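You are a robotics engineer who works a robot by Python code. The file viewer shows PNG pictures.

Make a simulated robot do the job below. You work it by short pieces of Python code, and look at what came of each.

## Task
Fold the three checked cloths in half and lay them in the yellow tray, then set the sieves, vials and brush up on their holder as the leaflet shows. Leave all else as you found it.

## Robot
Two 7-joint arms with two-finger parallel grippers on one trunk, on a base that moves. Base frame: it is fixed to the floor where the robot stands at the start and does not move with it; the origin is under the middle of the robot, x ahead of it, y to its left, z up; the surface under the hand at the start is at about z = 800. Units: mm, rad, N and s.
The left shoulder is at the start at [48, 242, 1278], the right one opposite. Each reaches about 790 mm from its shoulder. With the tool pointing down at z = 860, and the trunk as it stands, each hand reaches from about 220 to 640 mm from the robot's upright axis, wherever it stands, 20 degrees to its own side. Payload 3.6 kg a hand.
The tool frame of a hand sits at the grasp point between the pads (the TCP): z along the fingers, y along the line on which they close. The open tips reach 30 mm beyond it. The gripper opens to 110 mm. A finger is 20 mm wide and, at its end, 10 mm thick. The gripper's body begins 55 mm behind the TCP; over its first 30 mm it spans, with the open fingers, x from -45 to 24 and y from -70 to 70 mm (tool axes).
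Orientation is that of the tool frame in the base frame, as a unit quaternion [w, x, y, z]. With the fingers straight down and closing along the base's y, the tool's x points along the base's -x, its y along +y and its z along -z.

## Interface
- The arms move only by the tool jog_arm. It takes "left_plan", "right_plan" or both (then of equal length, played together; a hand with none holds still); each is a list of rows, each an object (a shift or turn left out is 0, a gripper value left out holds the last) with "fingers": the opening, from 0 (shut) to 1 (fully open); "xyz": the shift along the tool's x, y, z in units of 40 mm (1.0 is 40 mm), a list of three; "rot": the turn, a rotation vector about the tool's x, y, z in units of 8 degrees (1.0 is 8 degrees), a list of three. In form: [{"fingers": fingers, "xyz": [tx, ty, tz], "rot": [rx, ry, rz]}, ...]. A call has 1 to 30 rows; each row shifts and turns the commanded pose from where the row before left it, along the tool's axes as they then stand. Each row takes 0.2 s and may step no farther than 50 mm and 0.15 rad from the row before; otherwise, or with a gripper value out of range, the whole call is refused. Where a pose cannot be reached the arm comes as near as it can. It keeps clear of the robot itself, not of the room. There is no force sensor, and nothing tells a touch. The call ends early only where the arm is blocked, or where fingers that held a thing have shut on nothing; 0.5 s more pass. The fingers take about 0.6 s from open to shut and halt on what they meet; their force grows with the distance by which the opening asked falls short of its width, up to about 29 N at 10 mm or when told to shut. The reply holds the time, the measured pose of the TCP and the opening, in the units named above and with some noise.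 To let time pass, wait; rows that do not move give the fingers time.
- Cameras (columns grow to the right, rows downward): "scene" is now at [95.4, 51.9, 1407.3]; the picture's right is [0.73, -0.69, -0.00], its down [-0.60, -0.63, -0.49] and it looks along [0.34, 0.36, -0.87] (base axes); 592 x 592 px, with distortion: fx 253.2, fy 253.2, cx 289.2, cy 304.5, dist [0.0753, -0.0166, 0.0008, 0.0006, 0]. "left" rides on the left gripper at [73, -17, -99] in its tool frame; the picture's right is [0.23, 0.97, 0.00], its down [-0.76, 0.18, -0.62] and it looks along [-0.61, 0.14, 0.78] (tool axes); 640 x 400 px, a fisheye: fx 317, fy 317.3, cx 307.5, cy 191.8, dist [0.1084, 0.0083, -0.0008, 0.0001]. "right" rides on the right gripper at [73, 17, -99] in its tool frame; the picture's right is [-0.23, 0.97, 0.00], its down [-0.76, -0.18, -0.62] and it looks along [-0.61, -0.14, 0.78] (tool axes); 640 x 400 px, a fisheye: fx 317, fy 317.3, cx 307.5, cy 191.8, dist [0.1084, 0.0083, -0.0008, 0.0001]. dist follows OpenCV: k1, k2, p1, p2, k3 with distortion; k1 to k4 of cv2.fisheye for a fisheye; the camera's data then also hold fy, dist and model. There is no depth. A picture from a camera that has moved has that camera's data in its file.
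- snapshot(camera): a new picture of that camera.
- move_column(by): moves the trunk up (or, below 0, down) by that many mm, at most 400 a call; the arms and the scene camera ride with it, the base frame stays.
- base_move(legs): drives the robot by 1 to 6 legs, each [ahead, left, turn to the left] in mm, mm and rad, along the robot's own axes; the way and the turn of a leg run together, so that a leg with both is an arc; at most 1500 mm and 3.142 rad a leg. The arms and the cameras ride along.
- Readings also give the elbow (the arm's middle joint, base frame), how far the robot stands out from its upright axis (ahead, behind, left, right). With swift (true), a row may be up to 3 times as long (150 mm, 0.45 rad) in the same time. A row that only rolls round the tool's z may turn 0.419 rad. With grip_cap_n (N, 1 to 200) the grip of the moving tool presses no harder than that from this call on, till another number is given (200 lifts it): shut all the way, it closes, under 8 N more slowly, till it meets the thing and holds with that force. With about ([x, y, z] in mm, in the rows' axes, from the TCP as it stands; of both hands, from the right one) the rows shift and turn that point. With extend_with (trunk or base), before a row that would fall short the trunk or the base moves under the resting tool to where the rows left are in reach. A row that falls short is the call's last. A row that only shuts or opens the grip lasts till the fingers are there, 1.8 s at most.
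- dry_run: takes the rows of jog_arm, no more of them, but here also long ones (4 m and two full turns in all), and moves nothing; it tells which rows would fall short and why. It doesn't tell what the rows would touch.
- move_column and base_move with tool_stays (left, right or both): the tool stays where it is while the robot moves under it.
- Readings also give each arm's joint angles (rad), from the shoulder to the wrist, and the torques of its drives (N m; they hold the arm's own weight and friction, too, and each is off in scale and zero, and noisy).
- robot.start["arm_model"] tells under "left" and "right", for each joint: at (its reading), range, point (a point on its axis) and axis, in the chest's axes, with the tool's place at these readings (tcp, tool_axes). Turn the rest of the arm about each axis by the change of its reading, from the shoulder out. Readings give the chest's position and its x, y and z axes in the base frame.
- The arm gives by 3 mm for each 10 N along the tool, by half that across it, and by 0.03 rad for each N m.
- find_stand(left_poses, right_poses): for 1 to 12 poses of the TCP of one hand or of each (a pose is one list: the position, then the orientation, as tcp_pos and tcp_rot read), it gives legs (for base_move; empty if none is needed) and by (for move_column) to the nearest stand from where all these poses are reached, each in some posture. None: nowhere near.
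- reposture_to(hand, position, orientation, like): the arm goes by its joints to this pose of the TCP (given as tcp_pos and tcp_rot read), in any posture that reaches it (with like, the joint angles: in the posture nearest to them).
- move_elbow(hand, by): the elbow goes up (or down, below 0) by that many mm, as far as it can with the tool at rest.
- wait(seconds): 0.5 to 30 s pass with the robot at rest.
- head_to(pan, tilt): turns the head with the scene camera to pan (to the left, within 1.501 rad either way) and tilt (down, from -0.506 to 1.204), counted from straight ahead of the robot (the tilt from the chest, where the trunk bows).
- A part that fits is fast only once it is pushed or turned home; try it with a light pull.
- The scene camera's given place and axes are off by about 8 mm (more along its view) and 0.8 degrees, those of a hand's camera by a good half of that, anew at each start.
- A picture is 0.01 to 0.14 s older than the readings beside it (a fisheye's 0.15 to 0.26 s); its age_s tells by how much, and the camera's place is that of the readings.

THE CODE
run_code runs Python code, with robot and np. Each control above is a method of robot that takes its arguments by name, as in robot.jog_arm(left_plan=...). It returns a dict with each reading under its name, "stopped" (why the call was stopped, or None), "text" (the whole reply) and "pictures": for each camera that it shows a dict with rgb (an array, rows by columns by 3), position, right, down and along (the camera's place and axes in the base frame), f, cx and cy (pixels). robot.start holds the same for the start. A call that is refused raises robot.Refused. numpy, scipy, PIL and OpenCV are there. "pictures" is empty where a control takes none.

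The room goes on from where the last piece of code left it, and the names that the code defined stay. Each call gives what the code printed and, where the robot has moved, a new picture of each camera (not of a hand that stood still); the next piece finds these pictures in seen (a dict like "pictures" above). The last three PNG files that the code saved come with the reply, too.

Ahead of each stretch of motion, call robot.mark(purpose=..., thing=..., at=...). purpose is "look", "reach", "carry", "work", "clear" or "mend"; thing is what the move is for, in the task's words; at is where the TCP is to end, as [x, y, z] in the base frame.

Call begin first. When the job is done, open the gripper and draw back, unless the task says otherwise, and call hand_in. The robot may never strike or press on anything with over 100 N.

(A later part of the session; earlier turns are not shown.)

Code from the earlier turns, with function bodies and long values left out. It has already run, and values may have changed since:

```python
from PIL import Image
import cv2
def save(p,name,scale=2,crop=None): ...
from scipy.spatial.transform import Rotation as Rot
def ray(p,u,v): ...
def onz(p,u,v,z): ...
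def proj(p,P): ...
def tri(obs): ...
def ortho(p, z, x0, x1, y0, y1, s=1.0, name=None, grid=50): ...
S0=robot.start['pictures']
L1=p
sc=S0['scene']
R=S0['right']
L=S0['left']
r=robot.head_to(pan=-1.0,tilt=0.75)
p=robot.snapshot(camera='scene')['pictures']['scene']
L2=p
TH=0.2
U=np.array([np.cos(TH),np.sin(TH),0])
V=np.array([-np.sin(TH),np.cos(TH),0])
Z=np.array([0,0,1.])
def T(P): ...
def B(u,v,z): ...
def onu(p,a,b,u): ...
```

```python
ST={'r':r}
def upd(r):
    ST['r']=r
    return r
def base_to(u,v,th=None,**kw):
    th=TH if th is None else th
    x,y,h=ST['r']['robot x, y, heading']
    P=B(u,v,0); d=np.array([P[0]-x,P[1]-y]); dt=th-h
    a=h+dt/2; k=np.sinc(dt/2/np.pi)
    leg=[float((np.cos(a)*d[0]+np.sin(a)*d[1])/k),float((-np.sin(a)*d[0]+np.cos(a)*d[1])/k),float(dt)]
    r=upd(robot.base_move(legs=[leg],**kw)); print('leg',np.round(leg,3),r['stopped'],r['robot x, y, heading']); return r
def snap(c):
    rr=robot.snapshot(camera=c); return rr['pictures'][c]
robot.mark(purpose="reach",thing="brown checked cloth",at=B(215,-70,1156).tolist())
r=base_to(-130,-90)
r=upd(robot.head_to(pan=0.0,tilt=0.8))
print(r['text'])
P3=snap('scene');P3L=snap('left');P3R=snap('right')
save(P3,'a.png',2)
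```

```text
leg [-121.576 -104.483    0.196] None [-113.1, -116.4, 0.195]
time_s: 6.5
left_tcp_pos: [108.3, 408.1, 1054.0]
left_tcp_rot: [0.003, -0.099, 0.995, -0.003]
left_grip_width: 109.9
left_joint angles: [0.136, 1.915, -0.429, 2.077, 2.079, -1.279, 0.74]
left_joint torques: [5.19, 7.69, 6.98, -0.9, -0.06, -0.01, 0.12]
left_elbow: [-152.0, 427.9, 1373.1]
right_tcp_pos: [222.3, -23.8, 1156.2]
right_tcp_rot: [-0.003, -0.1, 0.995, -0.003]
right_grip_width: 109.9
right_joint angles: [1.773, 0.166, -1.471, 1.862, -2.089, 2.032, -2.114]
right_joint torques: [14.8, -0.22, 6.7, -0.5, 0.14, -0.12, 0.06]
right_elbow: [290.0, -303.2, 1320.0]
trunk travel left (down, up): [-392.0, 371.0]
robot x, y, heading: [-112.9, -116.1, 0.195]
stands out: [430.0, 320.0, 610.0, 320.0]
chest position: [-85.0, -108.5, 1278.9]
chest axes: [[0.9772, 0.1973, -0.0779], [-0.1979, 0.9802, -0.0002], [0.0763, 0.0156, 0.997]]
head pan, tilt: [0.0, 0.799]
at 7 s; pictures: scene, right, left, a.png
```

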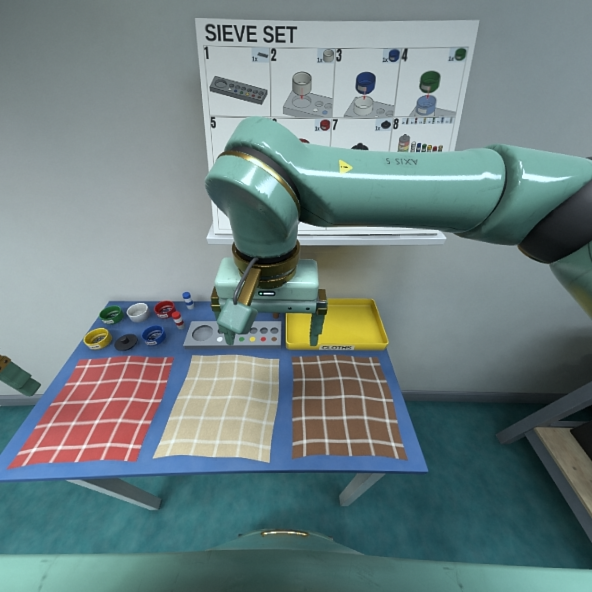

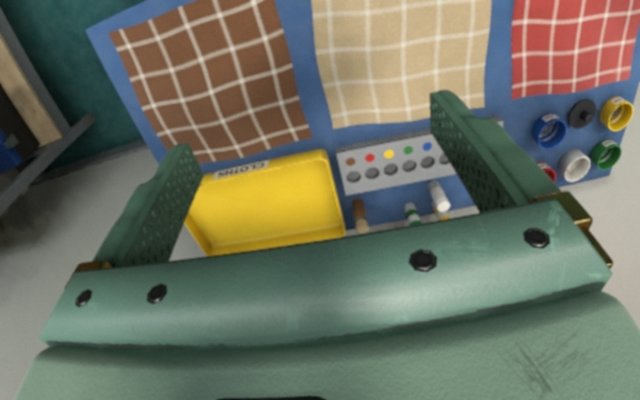

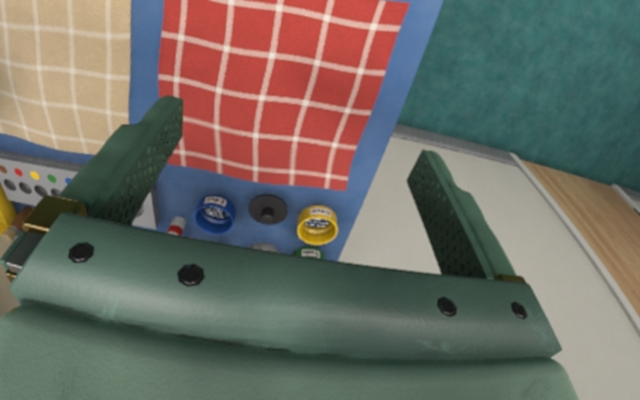

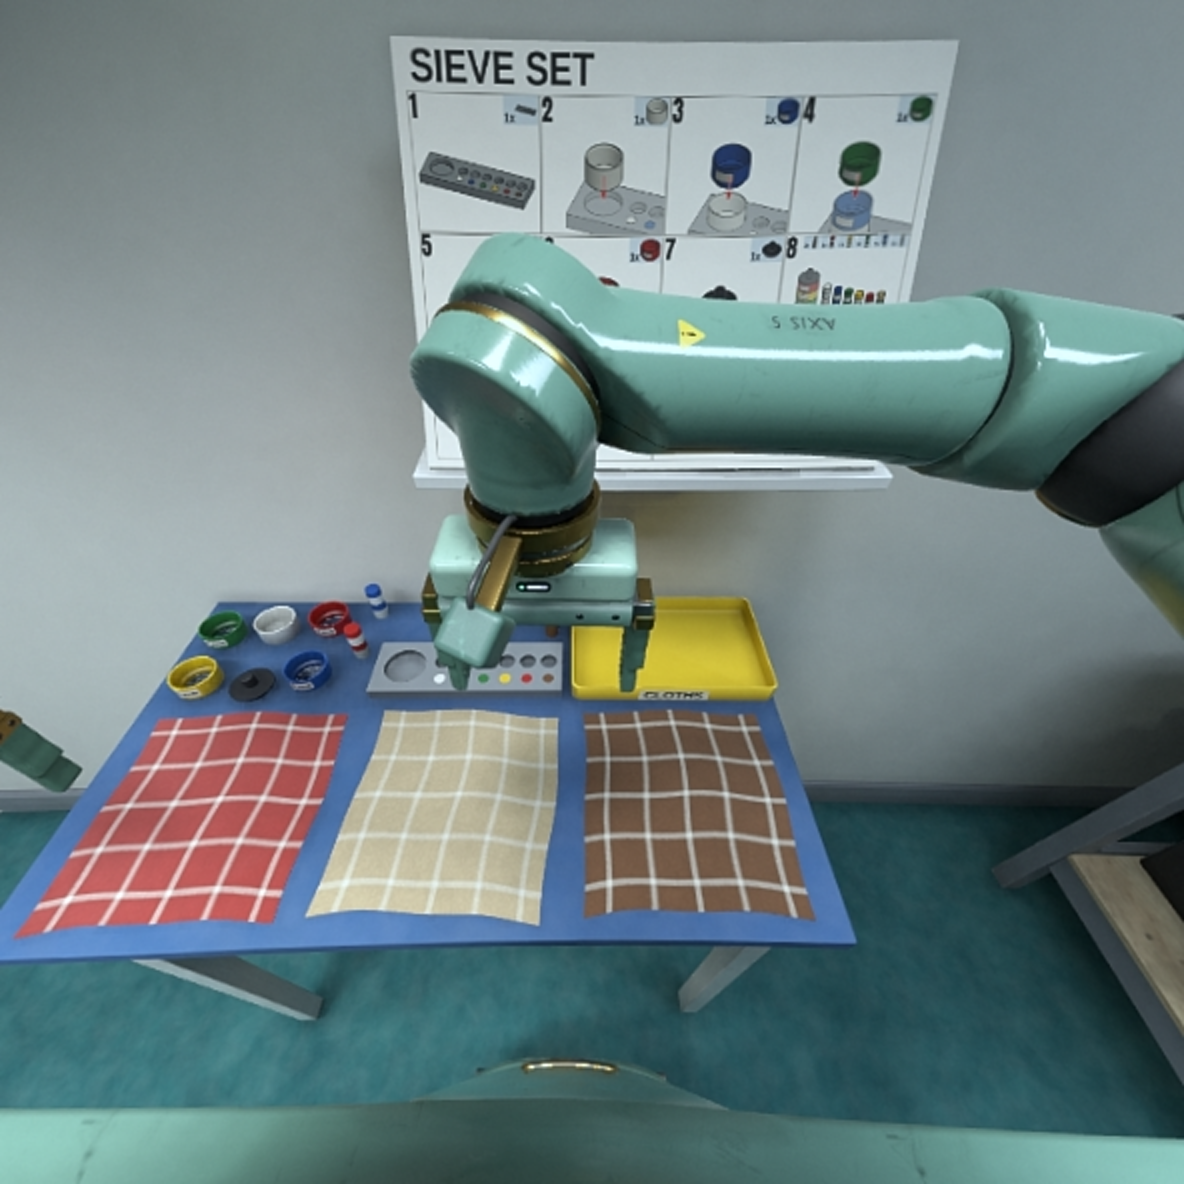

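```python
def orthoT(p,z,u0,u1,v0,v1,s=1.0,name=None,grid=50):
    q=dict(p); Rm=np.stack([U,V,Z])
    for k in ('position','right','down','along'): q[k]=Rm@np.array(p[k],float)
    return ortho(q,z,u0,u1,v0,v1,s,name,grid)
orthoT(P3,805,80,680,-430,560,1.3,'a.png')
orthoT(P3R,805,80,680,-430,560,1.3,'b.png')
orthoT(P3L,805,80,680,-430,560,1.3,'c.png')
print(P3['position'])
for a in [[(L1,168.5,492.5),(sc,404,213),(P3,207,238.5)],[(L1,473,442),(L2,176,258),(P3,446,238.5)],[(L1,187.5,263),(P3,195,18)],[(L1,419,262.5),(P3,479.5,20.5)]]:
    X,e=tri(a);print(T(X),e)
```

```text
[  19.   -87.5 1428.1]
[ 443.5   69.9 1155.4] [4.9, 8.1, 3.4]
[ 443.2 -401.  1156.6] [5.3, 12.4, 7.2]
[ 630.    58.4 1439.5] [2.2, 2.2]
[ 599.7 -380.  1434.3] [1.9, 1.9]
at 7 s; pictures: a.png, b.png, c.png
```

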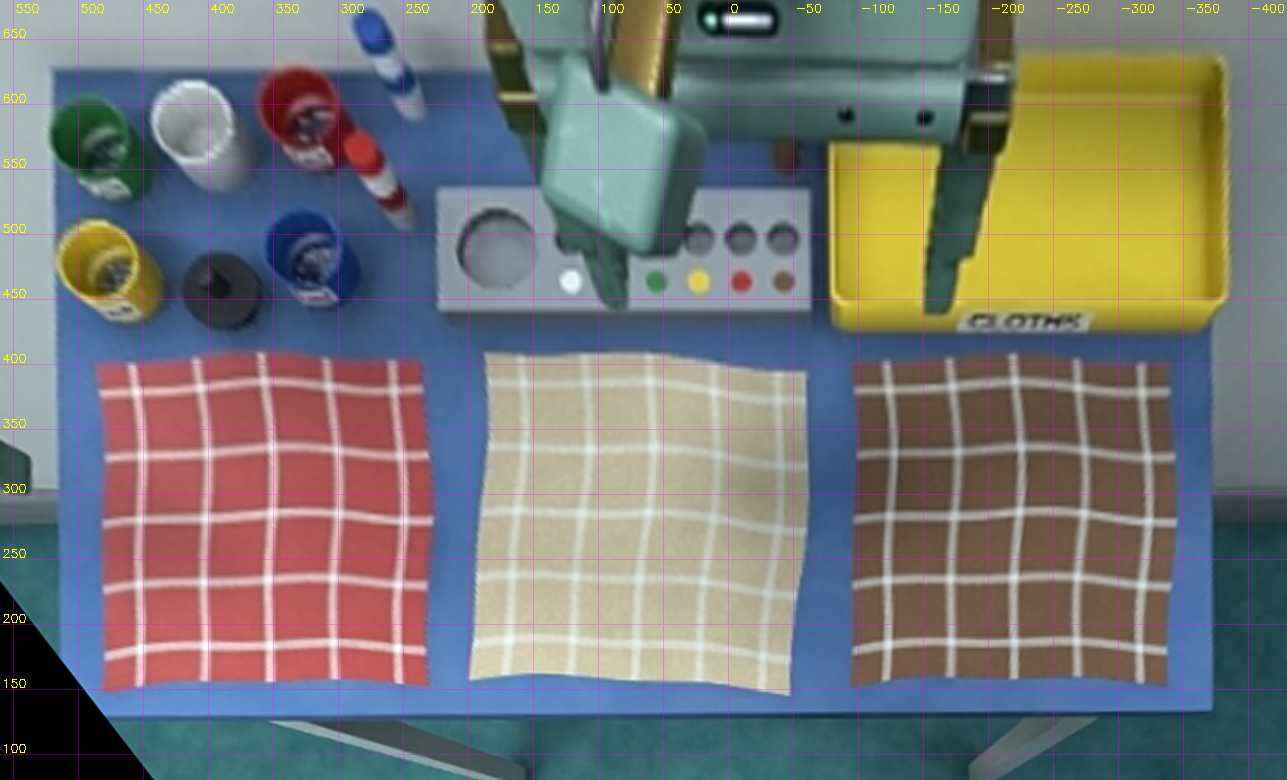

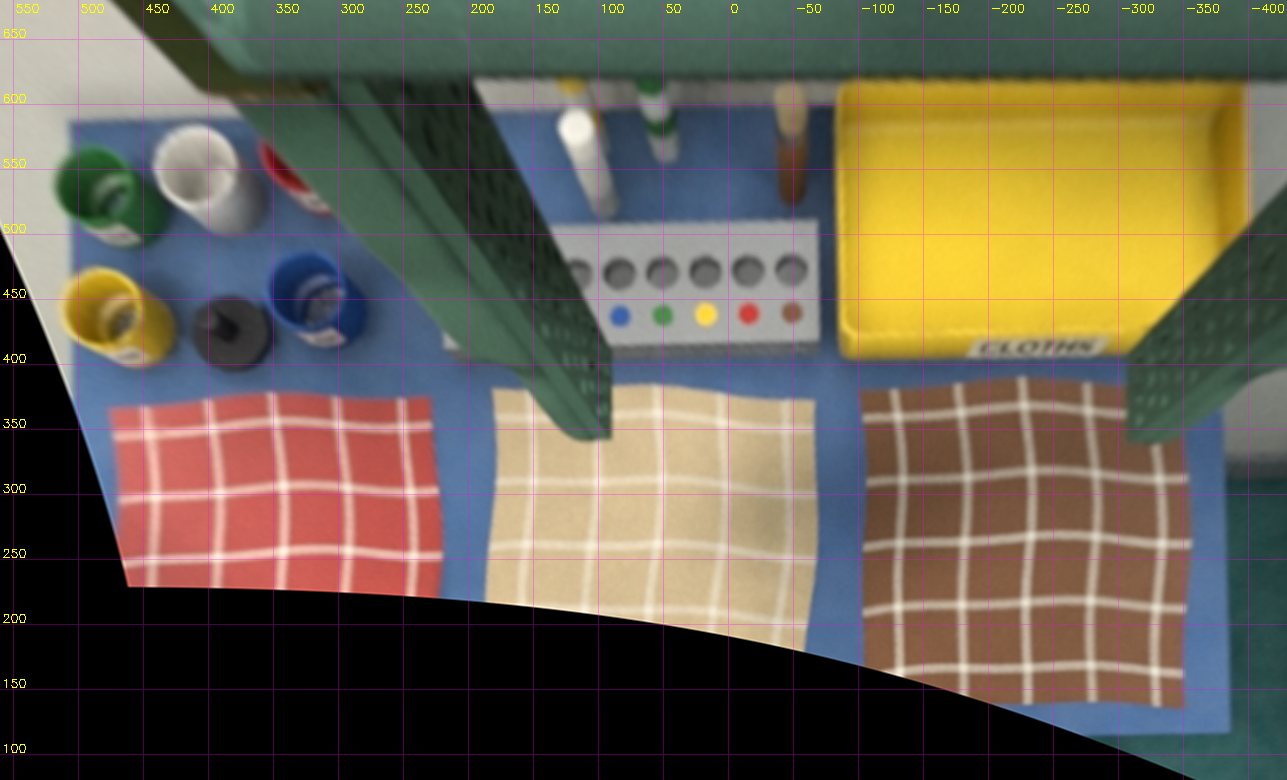

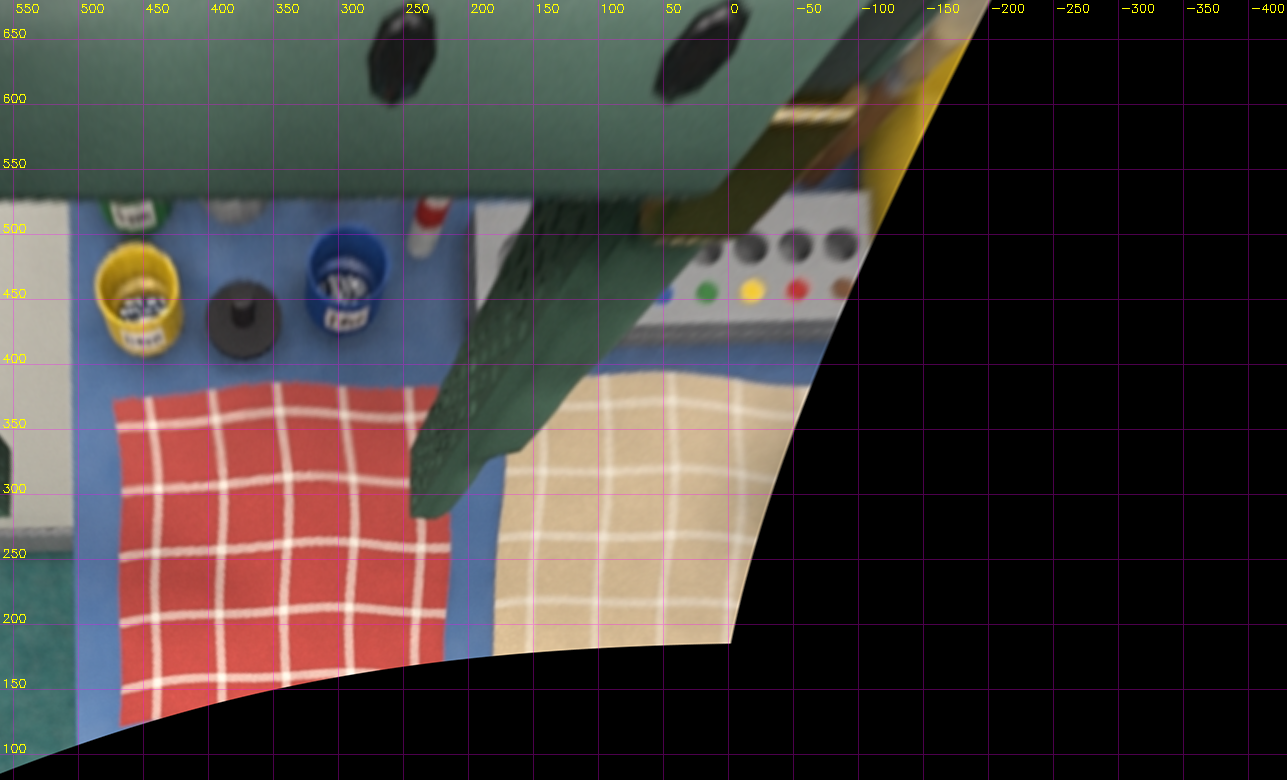

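```python
from scipy import ndimage as ndi
from scipy.optimize import least_squares
def crossings(p,z,u0=110,u1=440,v0=-400,v1=520,s=2):
    im=orthoT(p,z,u0,u1,v0,v1,s,None,0).astype(float)
    g=im[...,2]*.5+im[...,1]*.5
    g=np.log(g+20)
    hx=-ndi.gaussian_filter(g,(2.5*s,6*s),order=(2,0))*(2.5*s)**2
    hy=-ndi.gaussian_filter(g,(6*s,2.5*s),order=(0,2))*(2.5*s)**2
    sc_=np.sqrt(np.clip(hx,0,None)*np.clip(hy,0,None))
    mx=ndi.maximum_filter(sc_,25*s)
    rr,cc=np.nonzero((sc_==mx)&(sc_>0.012))
    out=[]
    for a,b in zip(rr,cc):
        if a<14*s or b<14*s or a>=im.shape[0]-14*s or b>=im.shape[1]-14*s: continue
        w=im[a-12*s:a+12*s,b-12*s:b+12*s]
        if (w.sum(-1)<5).any(): continue
        m=w.mean((0,1))
        mm=(w[...,0]>w[...,2]*0.97).mean()
        if mm<0.72: continue
        da=(hx[a-1,b]-hx[a+1,b])/(2*(hx[a-1,b]-2*hx[a,b]+hx[a+1,b])); db=(hy[a,b-1]-hy[a,b+1])/(2*(hy[a,b-1]-2*hy[a,b]+hy[a,b+1]))
        out.append([u1-(a+np.clip(da,-2,2)+.5)/s,v1-(b+np.clip(db,-2,2)+.5)/s,sc_[a,b]])
    return np.array(out)
ref=crossings(P3,805)
print(len(ref))
ref=ref[(ref[:,0]<395)&(ref[:,0]>165)]
print(len(ref))
views={'P3':(P3,'scene',1,(0,0)),'P3R':(P3R,'right',1,(-22,-10)),'P3L':(P3L,'left',1,(-24,-13)),'sc':(sc,'scene',0,(-18,2)),'L2':(L2,'scene',0,(0,-10)),'R':(R,'right',0,(-25,-10)),'L':(L,'left',0,(-25,-14))}
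OBS=[]
for k,(p,c,st,off) in views.items():
    cr=crossings(p,805); n=0; ds=[]
    for q in cr:
        d=np.linalg.norm(ref[:,:2]+off-q[:2],axis=1); i=d.argmin()
        if d[i]<17:
            OBS.append((k,i,proj(p,B(q[0],q[1],805))[0])); ds.append(q[:2]-ref[i,:2])
    print(k,len(cr),len(ds),np.round(np.mean(ds,0),1) if ds else None,np.round(np.std(ds,0),1) if ds else None)
```

```text
178
178
P3 178 178 [0. 0.] [0. 0.]
P3R 133 113 [-23.3  -8.4] [5.5 2.8]
P3L 86 81 [-21.4 -14.2] [4.5 3.8]
sc 83 77 [-11.7   1.7] [5.9 3.3]
L2 55 50 [  2.5 -14.2] [1.6 9.7]
R 50 41 [-20.5  -9.6] [5.4 3.1]
L 3 3 [-18.2 -18.1] [0.3 0.9]
at 7 s; pictures: none, as the robot has not moved
```

```python
def crossings(p,z,u0=110,u1=440,v0=-400,v1=520,s=2,thr=0.02):
    im=orthoT(p,z,u0,u1,v0,v1,s,None,0).astype(float)
    g=np.log(im[...,2]*.7+im[...,1]*.3+20)
    hx=-ndi.gaussian_filter(g,(2.5*s,7*s),order=(2,0),truncate=6)*(2.5*s)**2
    hy=-ndi.gaussian_filter(g,(7*s,2.5*s),order=(0,2),truncate=6)*(2.5*s)**2
    sc_=np.sqrt(np.clip(hx,0,None)*np.clip(hy,0,None))
    mx=ndi.maximum_filter(sc_,56*s)
    rr,cc=np.nonzero((sc_==mx)&(sc_>thr))
    out=[]
    for a,b in zip(rr,cc):
        if a<14*s or b<14*s or a>=im.shape[0]-14*s or b>=im.shape[1]-14*s: continue
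        w=im[a-12*s:a+12*s,b-12*s:b+12*s]
        if (w.sum(-1)<5).any(): continue
        if (w[...,0]>w[...,2]*0.95).mean()<0.72: continue
        a2=a-4+hx[a-4:a+5,b].argmax(); b2=b-4+hy[a,b-4:b+5].argmax()
        out.append([u1-(a2+.5)/s,v1-(b2+.5)/s,sc_[a,b]])
    return np.array(out)
ref=crossings(P3,805,thr=0.012)
ref=ref[(ref[:,0]<395)&(ref[:,0]>165)]
print(len(ref),np.sort(ref[:,2]).round(3))
im=orthoT(P3,805,110,440,-400,520,1.4,None,0)
for q in ref: cv2.circle(im,(int((520-q[1])*1.4),int((440-q[0])*1.4)),5,(0,255,0),1)
Image.fromarray(im).save('a.png')
OBS=[]
for k,(p,c,st,off) in views.items():
    cr=crossings(p,805,thr=0.012); n=0; ds=[]
    for q in cr:
        d=np.linalg.norm(ref[:,:2]+off-q[:2],axis=1); i=d.argmin()
        if d[i]<19:
            OBS.append((k,i,proj(p,B(q[0],q[1],805))[0])); ds.append(q[:2]-ref[i,:2])
    print(k,len(cr),len(ds),np.round(np.mean(ds,0),1) if ds else None,np.round(np.std(ds,0),1) if ds else None)
```

```text
67 [0.044 0.047 0.047 0.049 0.05  0.05  0.051 0.052 0.052 0.052 0.053 0.054
 0.054 0.054 0.054 0.054 0.056 0.137 0.146 0.148 0.153 0.154 0.157 0.157
 0.158 0.158 0.159 0.159 0.16  0.161 0.161 0.163 0.165 0.166 0.166 0.166
 0.167 0.167 0.167 0.168 0.169 0.169 0.169 0.17  0.171 0.172 0.173 0.174
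 0.175 0.177 0.18  0.18  0.182 0.182 0.183 0.184 0.184 0.185 0.188 0.189
 0.189 0.19  0.191 0.192 0.193 0.196 0.201]
P3 67 67 [0. 0.] [0. 0.]
P3R 48 40 [-22.6  -8.2] [5.  1.6]
P3L 31 28 [-21.6 -12.9] [3.  2.5]
sc 35 33 [-9.7  2.3] [1.7 3.3]
L2 22 21 [  2.  -21.3] [0.4 0.8]
R 19 17 [-18.3  -8.9] [0.6 1.3]
L 0 0 None None
at 7 s; pictures: a.png
```

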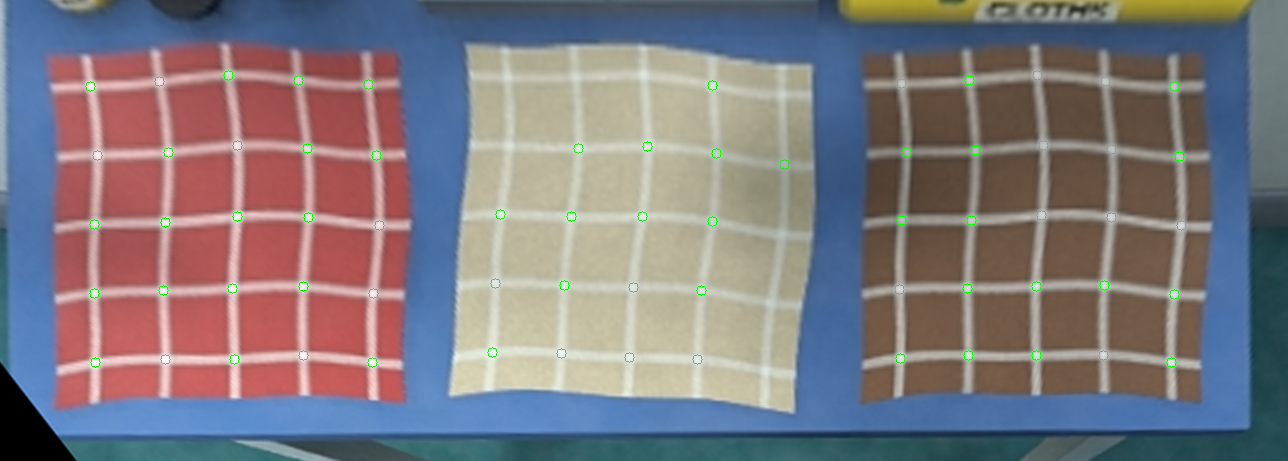

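```python
views['L1']=(L1,'scene',0,(0,0))
def blob(p,u,v,rad):
    # centroid of a blob that differs from its surroundings
    im=p['rgb'].astype(float); k=6
    for _ in range(3):
        w=cv2.getRectSubPix(im.astype(np.float32),(2*int(rad*1.7)+1,)*2,(float(u),float(v)))
        w=cv2.resize(w,None,fx=k,fy=k,interpolation=cv2.INTER_CUBIC); n=w.shape[0]; c=(n-1)/2
        yy,xx=np.mgrid[:n,:n]; rr=np.hypot(xx-c,yy-c)/k
        fg=w[rr<rad*.4].mean(0); bg=np.median(w[(rr>rad*1.3)&(rr<rad*1.7)],0)
        t=((w-bg)@(fg-bg))/((fg-bg)@(fg-bg)); lab,_n=ndi.label((t>.5)&(rr<rad*1.6)); m=lab==lab[int(c),int(c)]
        u+=(xx[m].mean()-c)/k; v+=(yy[m].mean()-c)/k
    return np.array([u,v])
man={ # name: {view:(u,v,rad)}
'dw':{'P3':(219.5,339,2.4),'sc':(337.5,307,2.6),'R':(439,44,6),'L':(61,79,6)},
'db':{'sc':(348,313,2.6),'R':(418,52,5.5),'L':(41,81,5.5),'P3R':(427,146.5,4.3)},
'dg':{'P3':(241.5,339,2.4),'sc':(359,319.5,2.6),'R':(397,60,5.5),'L':(22,84,5),'P3R':(408,150,4.3),'P3L':(52,179,4.3),'L2':(39,581,6)},
'dy':{'P3':(252.5,339,2.4),'sc':(370.5,326,2.6),'R':(375,69,5.5),'P3R':(389,154,4.3),'P3L':(35,176,4.3),'L2':(59.5,554,6)},
'dr':{'P3':(263.5,339,2.4),'sc':(382.5,332.5,2.6),'R':(354,78,5.5),'P3R':(370,158,4.3),'P3L':(20,173,4),'L2':(77.5,529.5,5.5)},
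'dn':{'P3':(274.5,339,2.4),'sc':(394,340,2.6),'R':(332,87,5.5),'P3R':(351,162,4.3),'L2':(94.5,507.5,5)},
}
OB2=list(OBS)
names={}
def addpt(n):
    if n not in names: names[n]=len(ref)+len(names)
    return names[n]
for n,d in man.items():
    for k,(a,b,rd) in d.items():
        q=blob(views[k][0],a,b,rd); OB2.append((k,addpt(n),q))
        if np.hypot(q[0]-a,q[1]-b)>1.5: print(n,k,q,a,b)
for n,d in {'ledL':{'L1':(168.5,492.5),'sc':(404,212.3),'P3':(206.5,238.3)},'ledR':{'L1':(473,442),'L2':(176,258),'P3':(446,238.3)},'topL':{'L1':(187,262.6),'P3':(194.7,17.7)},'topR':{'L1':(419,262.2),'P3':(479.3,20)},
  'tabFL':{'sc':(260.3,213.2),'L':(384.5,188.5),'P3':(109,300.7),'P3R':(609,175)},'tabNR':{'P3':(427,469.5),'P3R':(87,30),'L2':(311,406)},
  'redFL':{'sc':(222,260.6),'L':(386,15.5),'P3':(79.5,359),'P3L':(346,190.5)},'redFR':{'sc':(289,300),'L':(149.5,22.5),'P3':(173.5,357),'P3R':(511,100)}}.items():
    for k,q in d.items(): OB2.append((k,addpt(n),np.array(q,float)))
NP=len(ref)+len(names)
X0=np.zeros((NP,3))
for i in range(NP):
    ob=[(views[k][0],*q) for k,j,q in OB2 if j==i]
    X0[i]=B(ref[i,0]-10,ref[i,1]-5,805) if i<len(ref) else tri(ob)[0]
def corr(p,m,dp=np.zeros(3),base=None):
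    q=dict(p); Rc=np.stack([p['right'],p['down'],p['along']],1).astype(float)
    uu,_,vv=np.linalg.svd(Rc); Rc=uu@vv
    pos=np.array(p['position'])+Rc@m[3:6]+dp; Rc=Rc@Rot.from_rotvec(m[:3]).as_matrix()
    if base is not None:
        Rb=Rot.from_rotvec([0,0,base[2]]).as_matrix(); c=np.array([-113,-116,0.])
        pos=Rb@(pos-c)+c+np.array([base[0],base[1],0]); Rc=Rb@Rc
    q['position']=pos;q['right'],q['down'],q['along']=Rc.T
    return q
cams=['scene','left','right']; vk=list(views)
flat=[i for i in range(len(ref))]+[names[n] for n in ('redFL','redFR')]
dots=[names[n] for n in man]
byv={k:(np.array([j for kk,j,q in OB2 if kk==k]),np.array([q for kk,j,q in OB2 if kk==k])) for k in vk}
def res(x):
    M=x[:18].reshape(3,6); bs=x[18:21]; zt=x[21]; zd=x[22]; D=x[23:23+3*len(vk)].reshape(-1,3); X=x[23+3*len(vk):].reshape(-1,3)
    out=[]
    for n,k in enumerate(vk):
        p,c,st,_=views[k]; q=corr(p,M[cams.index(c)],np.zeros(3),bs if st==0 else None)
        Rj=Rot.from_rotvec(D[n]).as_matrix()
        for a in ('right','down','along'): q[a]=Rj@q[a]
        e=(proj(q,X[byv[k][0]])-byv[k][1])/0.4
        out.append((e/np.sqrt(np.sqrt(1+e**2/4))).ravel())
    out+= [M[0,:3]/0.009,M[0,3:]/np.array([4,4,7]),M[1:,:3].ravel()/0.007,M[1:,3:].ravel()/3.5,bs/np.array([4,4,.006]),D.ravel()/0.0015,(X[flat,2]-zt)/.5,(X[dots,2]-zd)/.3,[(X[names['tabFL'],2]-zt+2)/1,(X[names['tabNR'],2]-zt+2)/1,(zt-803)/10]]
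    return np.concatenate(out)
x0=np.concatenate([np.zeros(21),[805,825],np.zeros(3*len(vk)),X0.ravel()])
sol=least_squares(res,x0,x_scale='jac',max_nfev=30)
x=sol.x; M=x[:18].reshape(3,6)
print(sol.cost,len(sol.fun)); print(M.round(4),x[18:23].round(3))
cov=np.linalg.inv(sol.jac.T@sol.jac); print(np.sqrt(np.diag(cov))[:23].round(4))
XB=x[23+3*len(vk):].reshape(-1,3)
for n,i in names.items(): print(n,T(XB[i]))
```

```text
dr P3L [ 18.06106196 171.88533105] 20 173
49.559856678408465 649
[[-5.7000e-03 -1.9000e-03 -1.7400e-02  2.1399e+00  2.6626e+00 -1.3597e+01]
 [-5.1000e-03  8.4000e-03  3.9000e-03 -3.6560e-01  6.4030e-01  1.8596e+00]
 [-5.9000e-03  3.1000e-03  9.0000e-04  2.0502e+00  4.4005e+00  5.6720e-01]] [-1.97700e+00 -1.77300e+00  7.00000e-03  8.10180e+02  8.29367e+02]
[1.7000e-03 2.1000e-03 1.9000e-03 8.9680e-01 1.4357e+00 1.1814e+00
 3.3000e-03 3.0000e-03 2.4000e-03 2.3882e+00 1.7556e+00 2.3126e+00
 2.8000e-03 2.1000e-03 2.3000e-03 1.0714e+00 1.5489e+00 1.7576e+00
 8.4120e-01 9.2630e-01 1.3000e-03 3.3967e+00 3.3802e+00]
dw [429.8 110.9 829.4]
db [430.5  79.2 829.3]
dg [431.2  47.6 829.4]
dy [431.7  16.1 829.4]
dr [432.5 -15.5 829.4]
dn [433.2 -47.2 829.4]
ledL [ 406.2   64.1 1177.4]
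ledR [ 418.1 -381.3 1173.4]
topL [ 566.9   54.8 1440.8]
topR [ 569.3 -361.7 1440.3]
tabFL [597.2 513.9 807.9]
tabNR [ 126.  -380.9  807.9]
redFL [371.8 477.1 810. ]
redFR [380.9 230.5 810.3]
at 7 s; pictures: none, as the robot has not moved
```

```python
MOUNT={c:M[i].copy() for i,c in enumerate(cams)}
def C(p,c): return corr(p,MOUNT[c])
cP3=C(P3,'scene');cP3R=C(P3R,'right');cP3L=C(P3L,'left')
bs=x[18:21].copy()
cR=corr(R,MOUNT['right'],base=bs); cL=corr(L,MOUNT['left'],base=bs); csc=corr(sc,MOUNT['scene'],base=bs); cL2=corr(L2,MOUNT['scene'],base=bs);cL1=corr(L1,MOUNT['scene'],base=bs)
orthoT(cP3,809,100,640,-420,230,1.8,'a.png')
orthoT(cL2,840,350,650,-420,-40,2.5,'b.png')
orthoT(cR,840,350,650,-420,-40,2.5,'c.png')
XT=np.array([T(q) for q in XB[:len(ref)]])
print(XT[XT[:,1]<-80][:,:2])
```

```text
[[ 374.1 -225.1]
 [ 369.2 -176.7]
 [ 370.4 -274.2]
 [ 365.8 -128.3]
 [ 367.8 -323.6]
 [ 324.  -230.4]
 [ 322.2 -279.6]
 [ 319.4 -181.5]
 [ 317.2 -132.1]
 [ 317.8 -328.6]
 [ 274.1 -229.9]
 [ 273.7 -279.9]
 [ 268.7 -129.6]
 [ 269.8 -179.6]
 [ 268.3 -330.4]
 [ 224.5 -275.7]
 [ 223.4 -226.2]
 [ 221.4 -177.5]
 [ 219.5 -128.7]
 [ 219.5 -326. ]
 [ 173.  -178.4]
 [ 175.1 -275.7]
 [ 173.3 -227.1]
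 [ 170.2 -129.7]
 [ 170.8 -324.7]]
at 7 s; pictures: a.png, b.png, c.png
```

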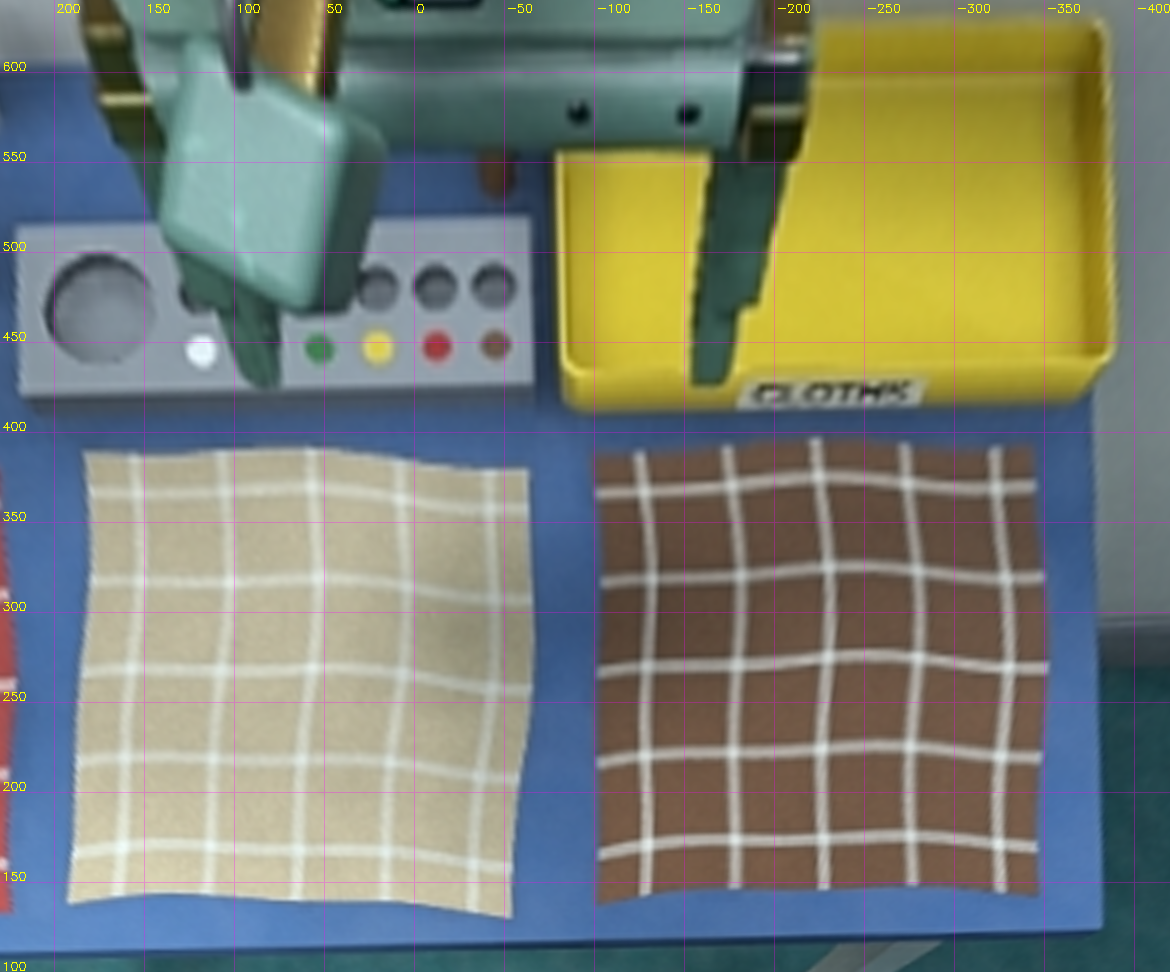

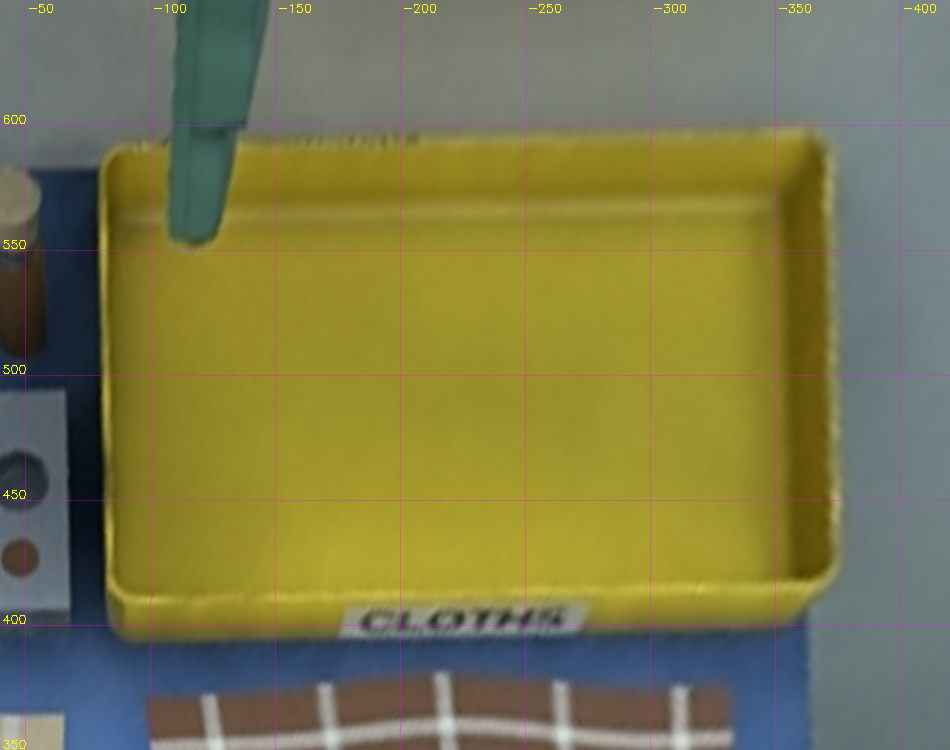

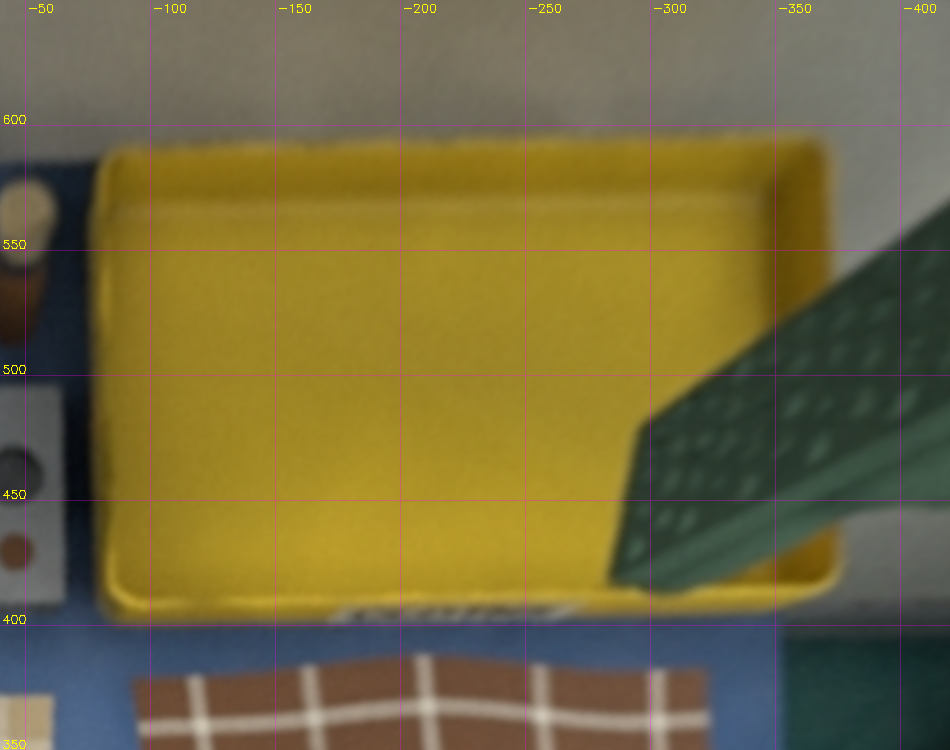

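```python
TH=0.221
U=np.array([np.cos(TH),np.sin(TH),0]);V=np.array([-np.sin(TH),np.cos(TH),0])
from scipy.spatial.transform import Slerp
from scipy.interpolate import PchipInterpolator, CubicSpline
def q2R(q): return Rot.from_quat([q[1],q[2],q[3],q[0]])
def R2q(Rr): q=Rr.as_quat(); return [float(q[3]),float(q[0]),float(q[1]),float(q[2])]
def ori(yaw=0,tilt=0,side=0):
    R0=Rot.from_matrix(np.stack([-U,V,-Z],1))
    return Rot.from_rotvec(U*np.radians(side))*Rot.from_rotvec(-V*np.radians(tilt))*Rot.from_rotvec(Z*np.radians(yaw))*R0
def pose(h,r=None):
    r=r or ST['r']; return np.array(r[h+'_tcp_pos'],float),q2R(r[h+'_tcp_rot'])
CMD={}
def start_pose(h):
    return CMD.get(h) or pose(h)
def dense(h,wps,n=400):
    # wps: list of (pos(base),Rot,grip_mm or None); returns dense path + cost
    p0,R0=start_pose(h); P=[p0]+[np.array(w[0],float) for w in wps]; Rs=[R0]+[w[1] for w in wps]
    return P,Rs
def mkrows(h,wps,N,tk=None,ease=True,lin=False):
    P,Rs=dense(h,wps)
    if tk is None:
        d=[max(np.linalg.norm(P[i+1]-P[i])/45,(Rs[i].inv()*Rs[i+1]).magnitude()/0.14,1e-3) for i in range(len(wps))]
        tk=np.cumsum(d)/np.sum(d)
    tk=np.concatenate([[0],tk])
    f=PchipInterpolator(tk,np.array([[p@U,p@V,p[2]] for p in P])); sl=Slerp(tk,Rot.concatenate(Rs))
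    PT=np.array([[p@U,p@V,p[2]] for p in P])
    s=np.arange(1,N+1)/N
    if ease: s=0.55*s+0.45*(0.5-0.5*np.cos(np.pi*s))
    s=np.clip(s,0,tk[-1]); s[-1]=tk[-1]
    g0=GRIP.get(h,ST['r'][h+'_grip_width']); G=[g0]
    for w in wps: G.append(G[-1] if len(w)<3 or w[2] is None else w[2])
    rows=[]; pp,Rp=P[0],Rs[0]; gp=g0
    for t in s:
        c=np.array([np.interp(t,tk,PT[:,k]) for k in range(3)]) if (lin or len(wps)==1) else f(t)
        p=B(*c); Rr=sl(t)
        row={'xyz':(Rp.inv().apply(p-pp)/40).tolist(),'rot':((Rp.inv()*Rr).as_rotvec()/np.radians(8)).tolist()}
        g=float(np.interp(t,tk,G))
        if abs(g-gp)>1e-6 and (abs(g-gp)>=3 or t==s[-1] or abs(g-G[-1])<1e-6): row['fingers']=float(np.clip(g/110,0,1)); gp=g
        rows.append(row); pp,Rp=p,Rr
    return rows,(pp,Rp),G[-1]
GRIP={}
def okrows(rows,vmax): return all(np.linalg.norm(r['xyz'])*40<=vmax and np.linalg.norm(r['rot'])*np.radians(8)<=0.147 for r in rows)
def show(r=None):
    r=r or ST['r']
    for h in ('left','right'):
        p,Rr=pose(h,r); s=''
        if h in CMD: s='err %s %s'%(T(p-CMD[h][0]),np.round(np.array([[U,V,Z][k]@(Rr*CMD[h][1].inv()).as_rotvec() for k in range(3)]),3))
        print(h,T(p),'grip',r[h+'_grip_width'],s,'q',r[h+'_joint angles'],'elb',T(r[h+'_elbow']),'tq',r[h+'_joint torques'])
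    print('t',r['time_s'],'stopped',r['stopped'],'chest',T(r['chest position']))
def plan(left=None,right=None,vmax=45,N=None,tk=None,ease=True,lin=False):
    for n in ([N] if N else range(1,61)):
        out={h:mkrows(h,w,n,tk,ease,lin) for h,w in (('left',left),('right',right)) if w}
        if N or all(okrows(o[0],vmax) for o in out.values()): return out
    raise Exception('too long')
def go(left=None,right=None,vmax=45,N=None,tk=None,ease=True,lin=False,dry=False,quiet=False,**kw):
    out=plan(left,right,vmax,N,tk,ease,lin)
    n=len(next(iter(out.values()))[0])
    if dry:
        r=robot.dry_run(**{h+'_plan':o[0] for h,o in out.items()}); print(n,'rows:',r['text']); return r
    for a in range(0,n,30):
        r=upd(robot.jog_arm(**{h+'_plan':o[0][a:a+30] for h,o in out.items()},**kw))
        if r['stopped']: break
    for h,o in out.items():
        GRIP[h]=o[2]
        if r['stopped']: CMD.pop(h,None)
        else: CMD[h]=o[1]
    if not quiet or r['stopped']: print(n,'rows'); show(r)
    return r
XT=np.array([T(q) for q in XB[:len(ref)]])
print(XT[(XT[:,0]>240)&(XT[:,0]<295)][:,:2])
for n,i in names.items(): print(n,T(XB[i]))
r=go(left=[(B(266,-135,905),ori(-90),42)],right=[(B(261,-335,905),ori(90),42)],dry=True)
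print(r.keys())
```

```text
[[ 271.1  150.9]
 [ 269.2 -235.6]
 [ 269.4  337.4]
 [ 268.7  100.7]
 [ 268.9   50.5]
 [ 269.1  287.4]
 [ 267.8 -285.6]
 [ 265.9 -135.3]
 [ 266.  -185.2]
 [ 265.6  387.8]
 [ 265.4    0.5]
 [ 264.6  437.6]
 [ 263.5  237.2]
 [ 261.3 -335.9]]
dw [432.  101.8 829.4]
db [432.1  70.1 829.3]
dg [432.1  38.5 829.4]
dy [431.9   7.1 829.4]
dr [432.  -24.6 829.4]
dn [432.1 -56.2 829.4]
ledL [ 407.4   55.5 1177.4]
ledR [ 410.  -390.  1173.4]
topL [ 568.    42.9 1440.8]
topR [ 561.5 -373.6 1440.3]
tabFL [607.8 501.3 807.9]
tabNR [ 117.9 -383.5  807.9]
redFL [381.7 469.2 810. ]
redFR [385.6 222.4 810.3]
15 rows: left hand would fall short: row 9, 10, 11, 12, 13, 14, 15 (row 9: joint 1, 2 at its end (1 is at the shoulder); short by 31.0 mm and 0.087 rad; another posture of the arm reaches the last pose; with extend_with the robot looks for a place from which the rows are in reach)
right hand would fall short: row 10, 11, 12, 13, 14, 15 (row 10: joint 3, 7 at its end (1 is at the shoulder); short by 10.0 mm and 0.052 rad; another posture of the arm reaches the last pose; with extend_with the robot looks for a place from which the rows are in reach)
dict_keys(['stopped', 'text', 'left hand would fall short', 'right hand would fall short', 'pictures'])
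at 7 s; pictures: scene
```

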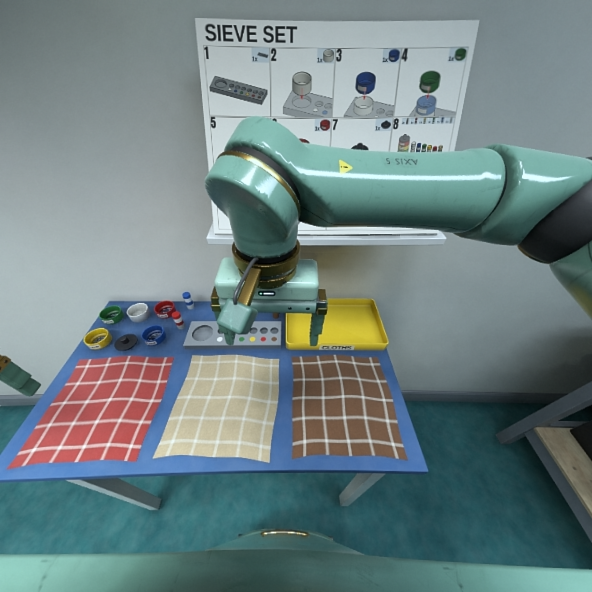

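```python
AM=robot.start['arm_model']
def chest(r=None):
    r=r or ST['r']; A=np.array(r['chest axes'],float).T; uu,_,vv=np.linalg.svd(A); return np.array(r['chest position'],float),uu@vv
def rotm(a,t):
    a=a/np.linalg.norm(a);K=np.array([[0,-a[2],a[1]],[a[2],0,-a[0]],[-a[1],a[0],0]]);return np.eye(3)+np.sin(t)*K+(1-np.cos(t))*K@K
def fk(h,q,ch=None):
    m=AM[h]; c,A=ch or chest(); Rm=A.copy(); t=c.copy(); pts=[];axs=[]
    for i in range(7):
        p=np.array(m['point'][i]);a=np.array(m['axis'][i])
        pts.append(Rm@p+t);axs.append(Rm@a/np.linalg.norm(a))
        Rj=rotm(a,q[i]-m['at'][i]); t=t+Rm@(p-Rj@p); Rm=Rm@Rj
    return Rm@np.array(m['tcp'])+t,Rm@np.array(m['tool_axes']).T,np.array(pts),np.array(axs)
def ik(h,p,Rr,q0,ch=None,it=60,center=0.0):
    lo,hi=np.array(AM[h]['range']).T; q=np.array(q0,float); Rt=Rr.as_matrix()
    for k in range(it):
        t,Rm,pts,axs=fk(h,q,ch)
        e=np.concatenate([(p-t)/300,Rot.from_matrix(Rt@Rm.T).as_rotvec()])
        J=np.concatenate([np.cross(axs,t-pts).T/300,axs.T])
        Ji=J.T@np.linalg.inv(J@J.T+1e-3*np.eye(6)); dq=Ji@e
        if center and k<it-8:
            g=0.02/np.maximum(q-lo,.05)**2-0.02/np.maximum(hi-q,.05)**2
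            dq+=center*(np.eye(7)-Ji@J)@np.clip(g,-.3,.3)
        n=np.abs(dq).max(); q=np.clip(q+dq*min(1,.3/max(n,1e-9)),lo+.02,hi-.02)
        if not center and np.linalg.norm(e)<1e-4: break
    return q,np.linalg.norm(e),np.minimum(q-lo,hi-q).min()
for h in ('left','right'):
    t,Rm,pts,_=fk(h,ST['r'][h+'_joint angles']); print(t-pose(h)[0],pts[3]-ST['r'][h+'_elbow'])
rng=np.random.default_rng(0)
def sols(h,p,Rr,ch=None,n=40):
    lo,hi=np.array(AM[h]['range']).T; out=[]
    for i in range(n):
        q,e,mg=ik(h,p,Rr,lo+(hi-lo)*rng.random(7),ch,80,1.0)
        if e<3e-3 and not any(np.abs(q-o[0]).max()<.6 for o in out): out.append((q,mg))
    return sorted(out,key=lambda o:-o[1])
for h,v,yaws in (('left',-135,(-90,90)),('right',-335,(90,-90))):
    for y in yaws:
        print(h,y)
        for q,mg in sols(h,B(265,v,840),ori(y))[:6]:
            s=''
            q2=q
            for pp,Rr in [(B(265,v,980),ori(y,10)),(B(450,v,970),ori(y,35)),(B(555,v,940),ori(y,50)),(B(450,v,850),ori(y,25))]:
                q2,e,m2=ik(h,pp,Rr,q2,None,40,0.5); s+=' (%.3f %.2f)'%(e,m2)
            print('  ',q.round(2),round(mg,2),T(fk(h,q)[2][3]),s)
```

```text
[-0.23414092 -0.35369612  0.54948728] [-0.0690187   0.11960508 -0.23867019]
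[-0.89206782 -0.33271362  0.32303216] [ 0.10836069  0.10817294 -0.6141761 ]
left -90
   [ 0.88  0.02 -1.35  1.29  1.37 -1.84  0.23] 0.42 [ 147.6  127.1 1066.1]  (0.000 0.51) (0.000 0.40) (0.024 0.02) (4.606 0.02)
   [ 1.19  0.02 -1.8   1.29 -2.39  1.47  2.55] 0.42 [ 195.   125.9 1133.8]  (0.000 0.31) (0.000 0.28) (0.033 0.02) (0.197 0.02)
   [ 1.52 -0.16 -2.32  1.29  1.92 -0.98  0.17] 0.25 [ 216.5   77.6 1220.4]  (0.000 0.49) (0.000 0.41) (0.024 0.02) (2.336 0.02)
   [ 0.48 -0.23 -0.7   1.29  2.48  2.16  1.58] 0.17 [  53.9   61.9 1010.6]  (0.000 0.22) (0.000 0.16) (0.186 0.02) (0.000 0.06)
left 90
   [ 1.26  0.   -1.9   1.29 -2.27  1.38 -0.52] 0.4 [ 202.9  120.3 1151.6]  (0.000 0.47) (0.000 0.34) (0.032 0.02) (0.206 0.02)
   [ 0.48 -0.22 -0.71  1.29  2.5   2.16 -1.55] 0.18 [  55.3   63.8 1010.7]  (0.000 0.23) (0.000 0.17) (0.180 0.02) (3.735 0.02)
right 90
   [ 0.7   0.76 -1.09  1.73  1.43 -1.73 -0.21] 0.79 [  56.8 -528.1 1086.6]  (0.000 0.39) (0.000 0.91) (0.000 0.83) (0.000 0.90)
   [ 1.19  0.81 -1.77  1.73 -2.38  1.32  2.24] 0.49 [ 112.7 -539.3 1167.6]  (0.000 0.39) (0.000 0.27) (0.000 0.06) (0.000 0.45)
   [ 0.23  0.08 -0.08  1.73  2.34  2.38  0.75] 0.48 [ -18.5 -353.7  974.1]  (0.000 0.13) (0.000 0.31) (0.000 0.06) (0.000 0.27)
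right -90
   [ 1.25  0.79 -1.85  1.73 -2.33  1.26 -0.87] 0.53 [ 119.5 -537.4 1177.4]  (0.000 0.39) (0.000 0.31) (0.000 0.13) (0.000 0.53)
   [ 0.22  0.05 -0.06  1.73  0.96 -2.38  2.51] 0.46 [ -18.8 -346.4  973.5]  (0.188 0.02) (0.000 0.59) (0.000 0.61) (0.000 0.64)
   [ 0.23  0.14 -0.14  1.73  2.43  2.36 -2.31] 0.44 [ -17.2 -371.2  976.3]  (0.000 0.14) (0.000 0.30) (0.000 0.04) (0.000 0.28)
   [ 0.67  0.74 -1.05  1.73  1.42 -1.76  2.92] 0.08 [  52.9 -525.4 1080.9]  (0.238 0.02) (0.000 0.46) (0.000 0.67) (0.000 0.68)
at 7 s; pictures: none, as the robot has not moved
```

```python
robot.mark(purpose="reach",thing="brown checked cloth",at=B(246,-214,1156).tolist())
r=base_to(-100,-232); CMD.clear(); show()
QL0=[0.7,0.5,-1.09,1.6,1.43,-1.73,0.2];QR0=[0.7,0.5,-1.09,1.6,1.43,-1.73,-0.2]
HOV={}
for h,v,y,q0 in (('left',-137,-90,QL0),('right',-335,90,QR0)):
    q,e,mg=ik(h,B(264,v,925),ori(y),q0,None,80,1.0); HOV[h]=q
    print(h,q.round(2),e,mg,T(fk(h,q)[2][3]))
    q2=q
    for pp,Rr in [(B(265,v,840),ori(y,0)),(B(265,v,980),ori(y,10)),(B(400,v,970),ori(y,40)),(B(545,v,937),ori(y,55)),(B(440,v,855),ori(y,35))]:
        q2,e,m2=ik(h,pp,Rr,q2,None,40,0.5); print('   ',q2.round(2),round(e,3),round(m2,2),T(fk(h,q2)[2][3]),T(fk(h,q2)[2][5]))
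    qa=np.array(ST['r'][h+'_joint angles'])
    for s in np.linspace(0,1,9):
        t,Rm,pts,_=fk(h,qa+(q-qa)*s); print('      path',T(t+30*Rm[:,2]),T(pts[5]),T(pts[3]))
```

```text
leg [ 3.74670e+01 -1.43001e+02  2.60000e-02] None [-46.6, -247.6, 0.228]
left [ 216.   240.5 1053.1] grip 109.9  q [0.134, 1.915, -0.429, 2.077, 2.079, -1.279, 0.74] elb [ -35.6  307.4 1373. ] tq [5.98, 7.83, 7.09, -0.82, 0.01, 0.11, 0.07]
right [ 245.1 -205.2 1156.3] grip 109.9  q [1.773, 0.166, -1.471, 1.862, -2.089, 2.032, -2.114] elb [ 259.  -494.7 1319.2] tq [15.06, -0.01, 6.48, -0.9, 0.12, -0.04, 0.06]
t 8.0 stopped None chest [ -72.5 -229.4 1278.8]
left [ 1.13  0.52 -1.51  1.94  1.67 -1.88  0.44] 1.1706826952801168e-15 0.5717810572438542 [ 192.6  142.7 1135.9]
    [ 0.91  0.47 -1.47  1.75  1.42 -1.74  0.25] 0.0 0.77 [ 162.3  128.3 1083.2] [ 265. -137. 1030.]
    [ 1.23  0.55 -1.52  2.13  1.66 -1.98  0.63] 0.0 0.38 [ 202.2  150.9 1163.5] [ 232.1 -137.  1167.1]
    [ 1.06  0.5  -1.41  1.89  0.9  -1.74  0.33] 0.0 0.62 [ 186.2  137.5 1120.9] [ 277.9 -137.  1115.6]
    [ 1.05  0.29 -1.37  1.24  0.39 -1.12  0.06] 0.0 0.69 [ 202.3   74.6 1109.2] [ 389.4 -137.  1046. ]
    [ 0.87  0.35 -1.32  1.43  0.68 -1.36  0.01] 0.0 0.75 [ 166.5   93.4 1070.6] [ 331.1 -137.  1010.6]
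      path [ 215.4  239.8 1023.1] [ 214.3  241.7 1243.1] [ -35.9  310.3 1371.6]
      path [206.6 219.6 982.2] [ 212.5  240.3 1201.2] [ -39.5  322.5 1317.4]
      path [205.7 182.9 944.1] [ 219.9  219.9 1160.5] [ -29.7  324.2 1263.6]
      path [211.1 133.9 913.2] [ 234.3  182.2 1126.6] [  -7.2  315.5 1214.4]
      path [220.4  77.6 892. ] [ 251.8  130.1 1103.3] [  25.9  296.7 1173.7]
      path [231.3  18.8 880.9] [ 267.6   67.5 1092.3] [  66.3  268.9 1144.3]
      path [242.2 -38.2 878.8] [ 2.7690e+02 -1.0000e+00  1.0928e+03] [ 110.2  233.  1128.1]
      path [252.9 -90.6 884. ] [ 276.2  -70.7 1101.8] [ 153.7  190.5 1125.6]
      path [ 264. -137.  895.] [ 264. -137. 1115.] [ 192.6  142.7 1135.9]
right [ 1.11  0.57 -1.49  1.97  1.67 -1.87  0.42] 1.3279303080588247e-15 0.540636777002584 [ 189.3 -613.9 1136.9]
    [ 0.89  0.52 -1.46  1.78  1.41 -1.73  0.23] 0.0 0.74 [ 160.3 -599.2 1085.6] [ 265. -335. 1030.]
    [ 1.21  0.6  -1.49  2.17  1.65 -1.98  0.62] 0.0 0.35 [ 198.1 -622.5 1163.6] [ 232.  -335.  1167.1]
    [ 1.04  0.55 -1.39  1.92  0.89 -1.73  0.32] 0.0 0.59 [ 183.  -608.5 1121.7] [ 277.9 -335.  1115.6]
    [ 1.03  0.34 -1.35  1.28  0.39 -1.12  0.05] 0.0 0.74 [ 201.3 -546.1 1108.5] [ 389.4 -335.  1046. ]
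    [ 0.86  0.4  -1.3   1.46  0.68 -1.35  0.  ] 0.0 0.8 [ 165.6 -564.6 1072.1] [ 331.  -335.  1010.7]
      path [ 244.2 -205.5 1126.6] [ 245.6 -203.8 1346.6] [ 258.5 -491.9 1320.1]
      path [ 183.  -150.2 1126.7] [ 259.5 -219.4 1321. ] [ 259.5 -507.7 1294.1]
      path [ 148.9  -94.5 1175.9] [ 270.4 -235.3 1293.6] [ 257.5 -523.4 1268.2]
      path [ 182.   -55.4 1237.3] [ 278.  -251.4 1264.7] [ 252.6 -539.  1242.9]
      path [ 273.7  -48.6 1251.2] [ 282.2 -267.8 1234.9] [ 244.8 -554.5 1218.5]
      path [ 367.1  -82.  1186. ] [ 282.9 -284.4 1204.6] [ 234.4 -569.8 1195.4]
      path [ 400.  -151.4 1066.5] [ 280.1 -301.2 1174.2] [ 221.5 -584.8 1173.9]
      path [ 353.9 -241.9  954. ] [ 273.8 -318.1 1144.2] [ 206.4 -599.5 1154.3]
      path [ 264. -335.  895.] [ 264. -335. 1115.] [ 189.3 -613.9 1136.9]
at 8 s; pictures: scene, right, left
```

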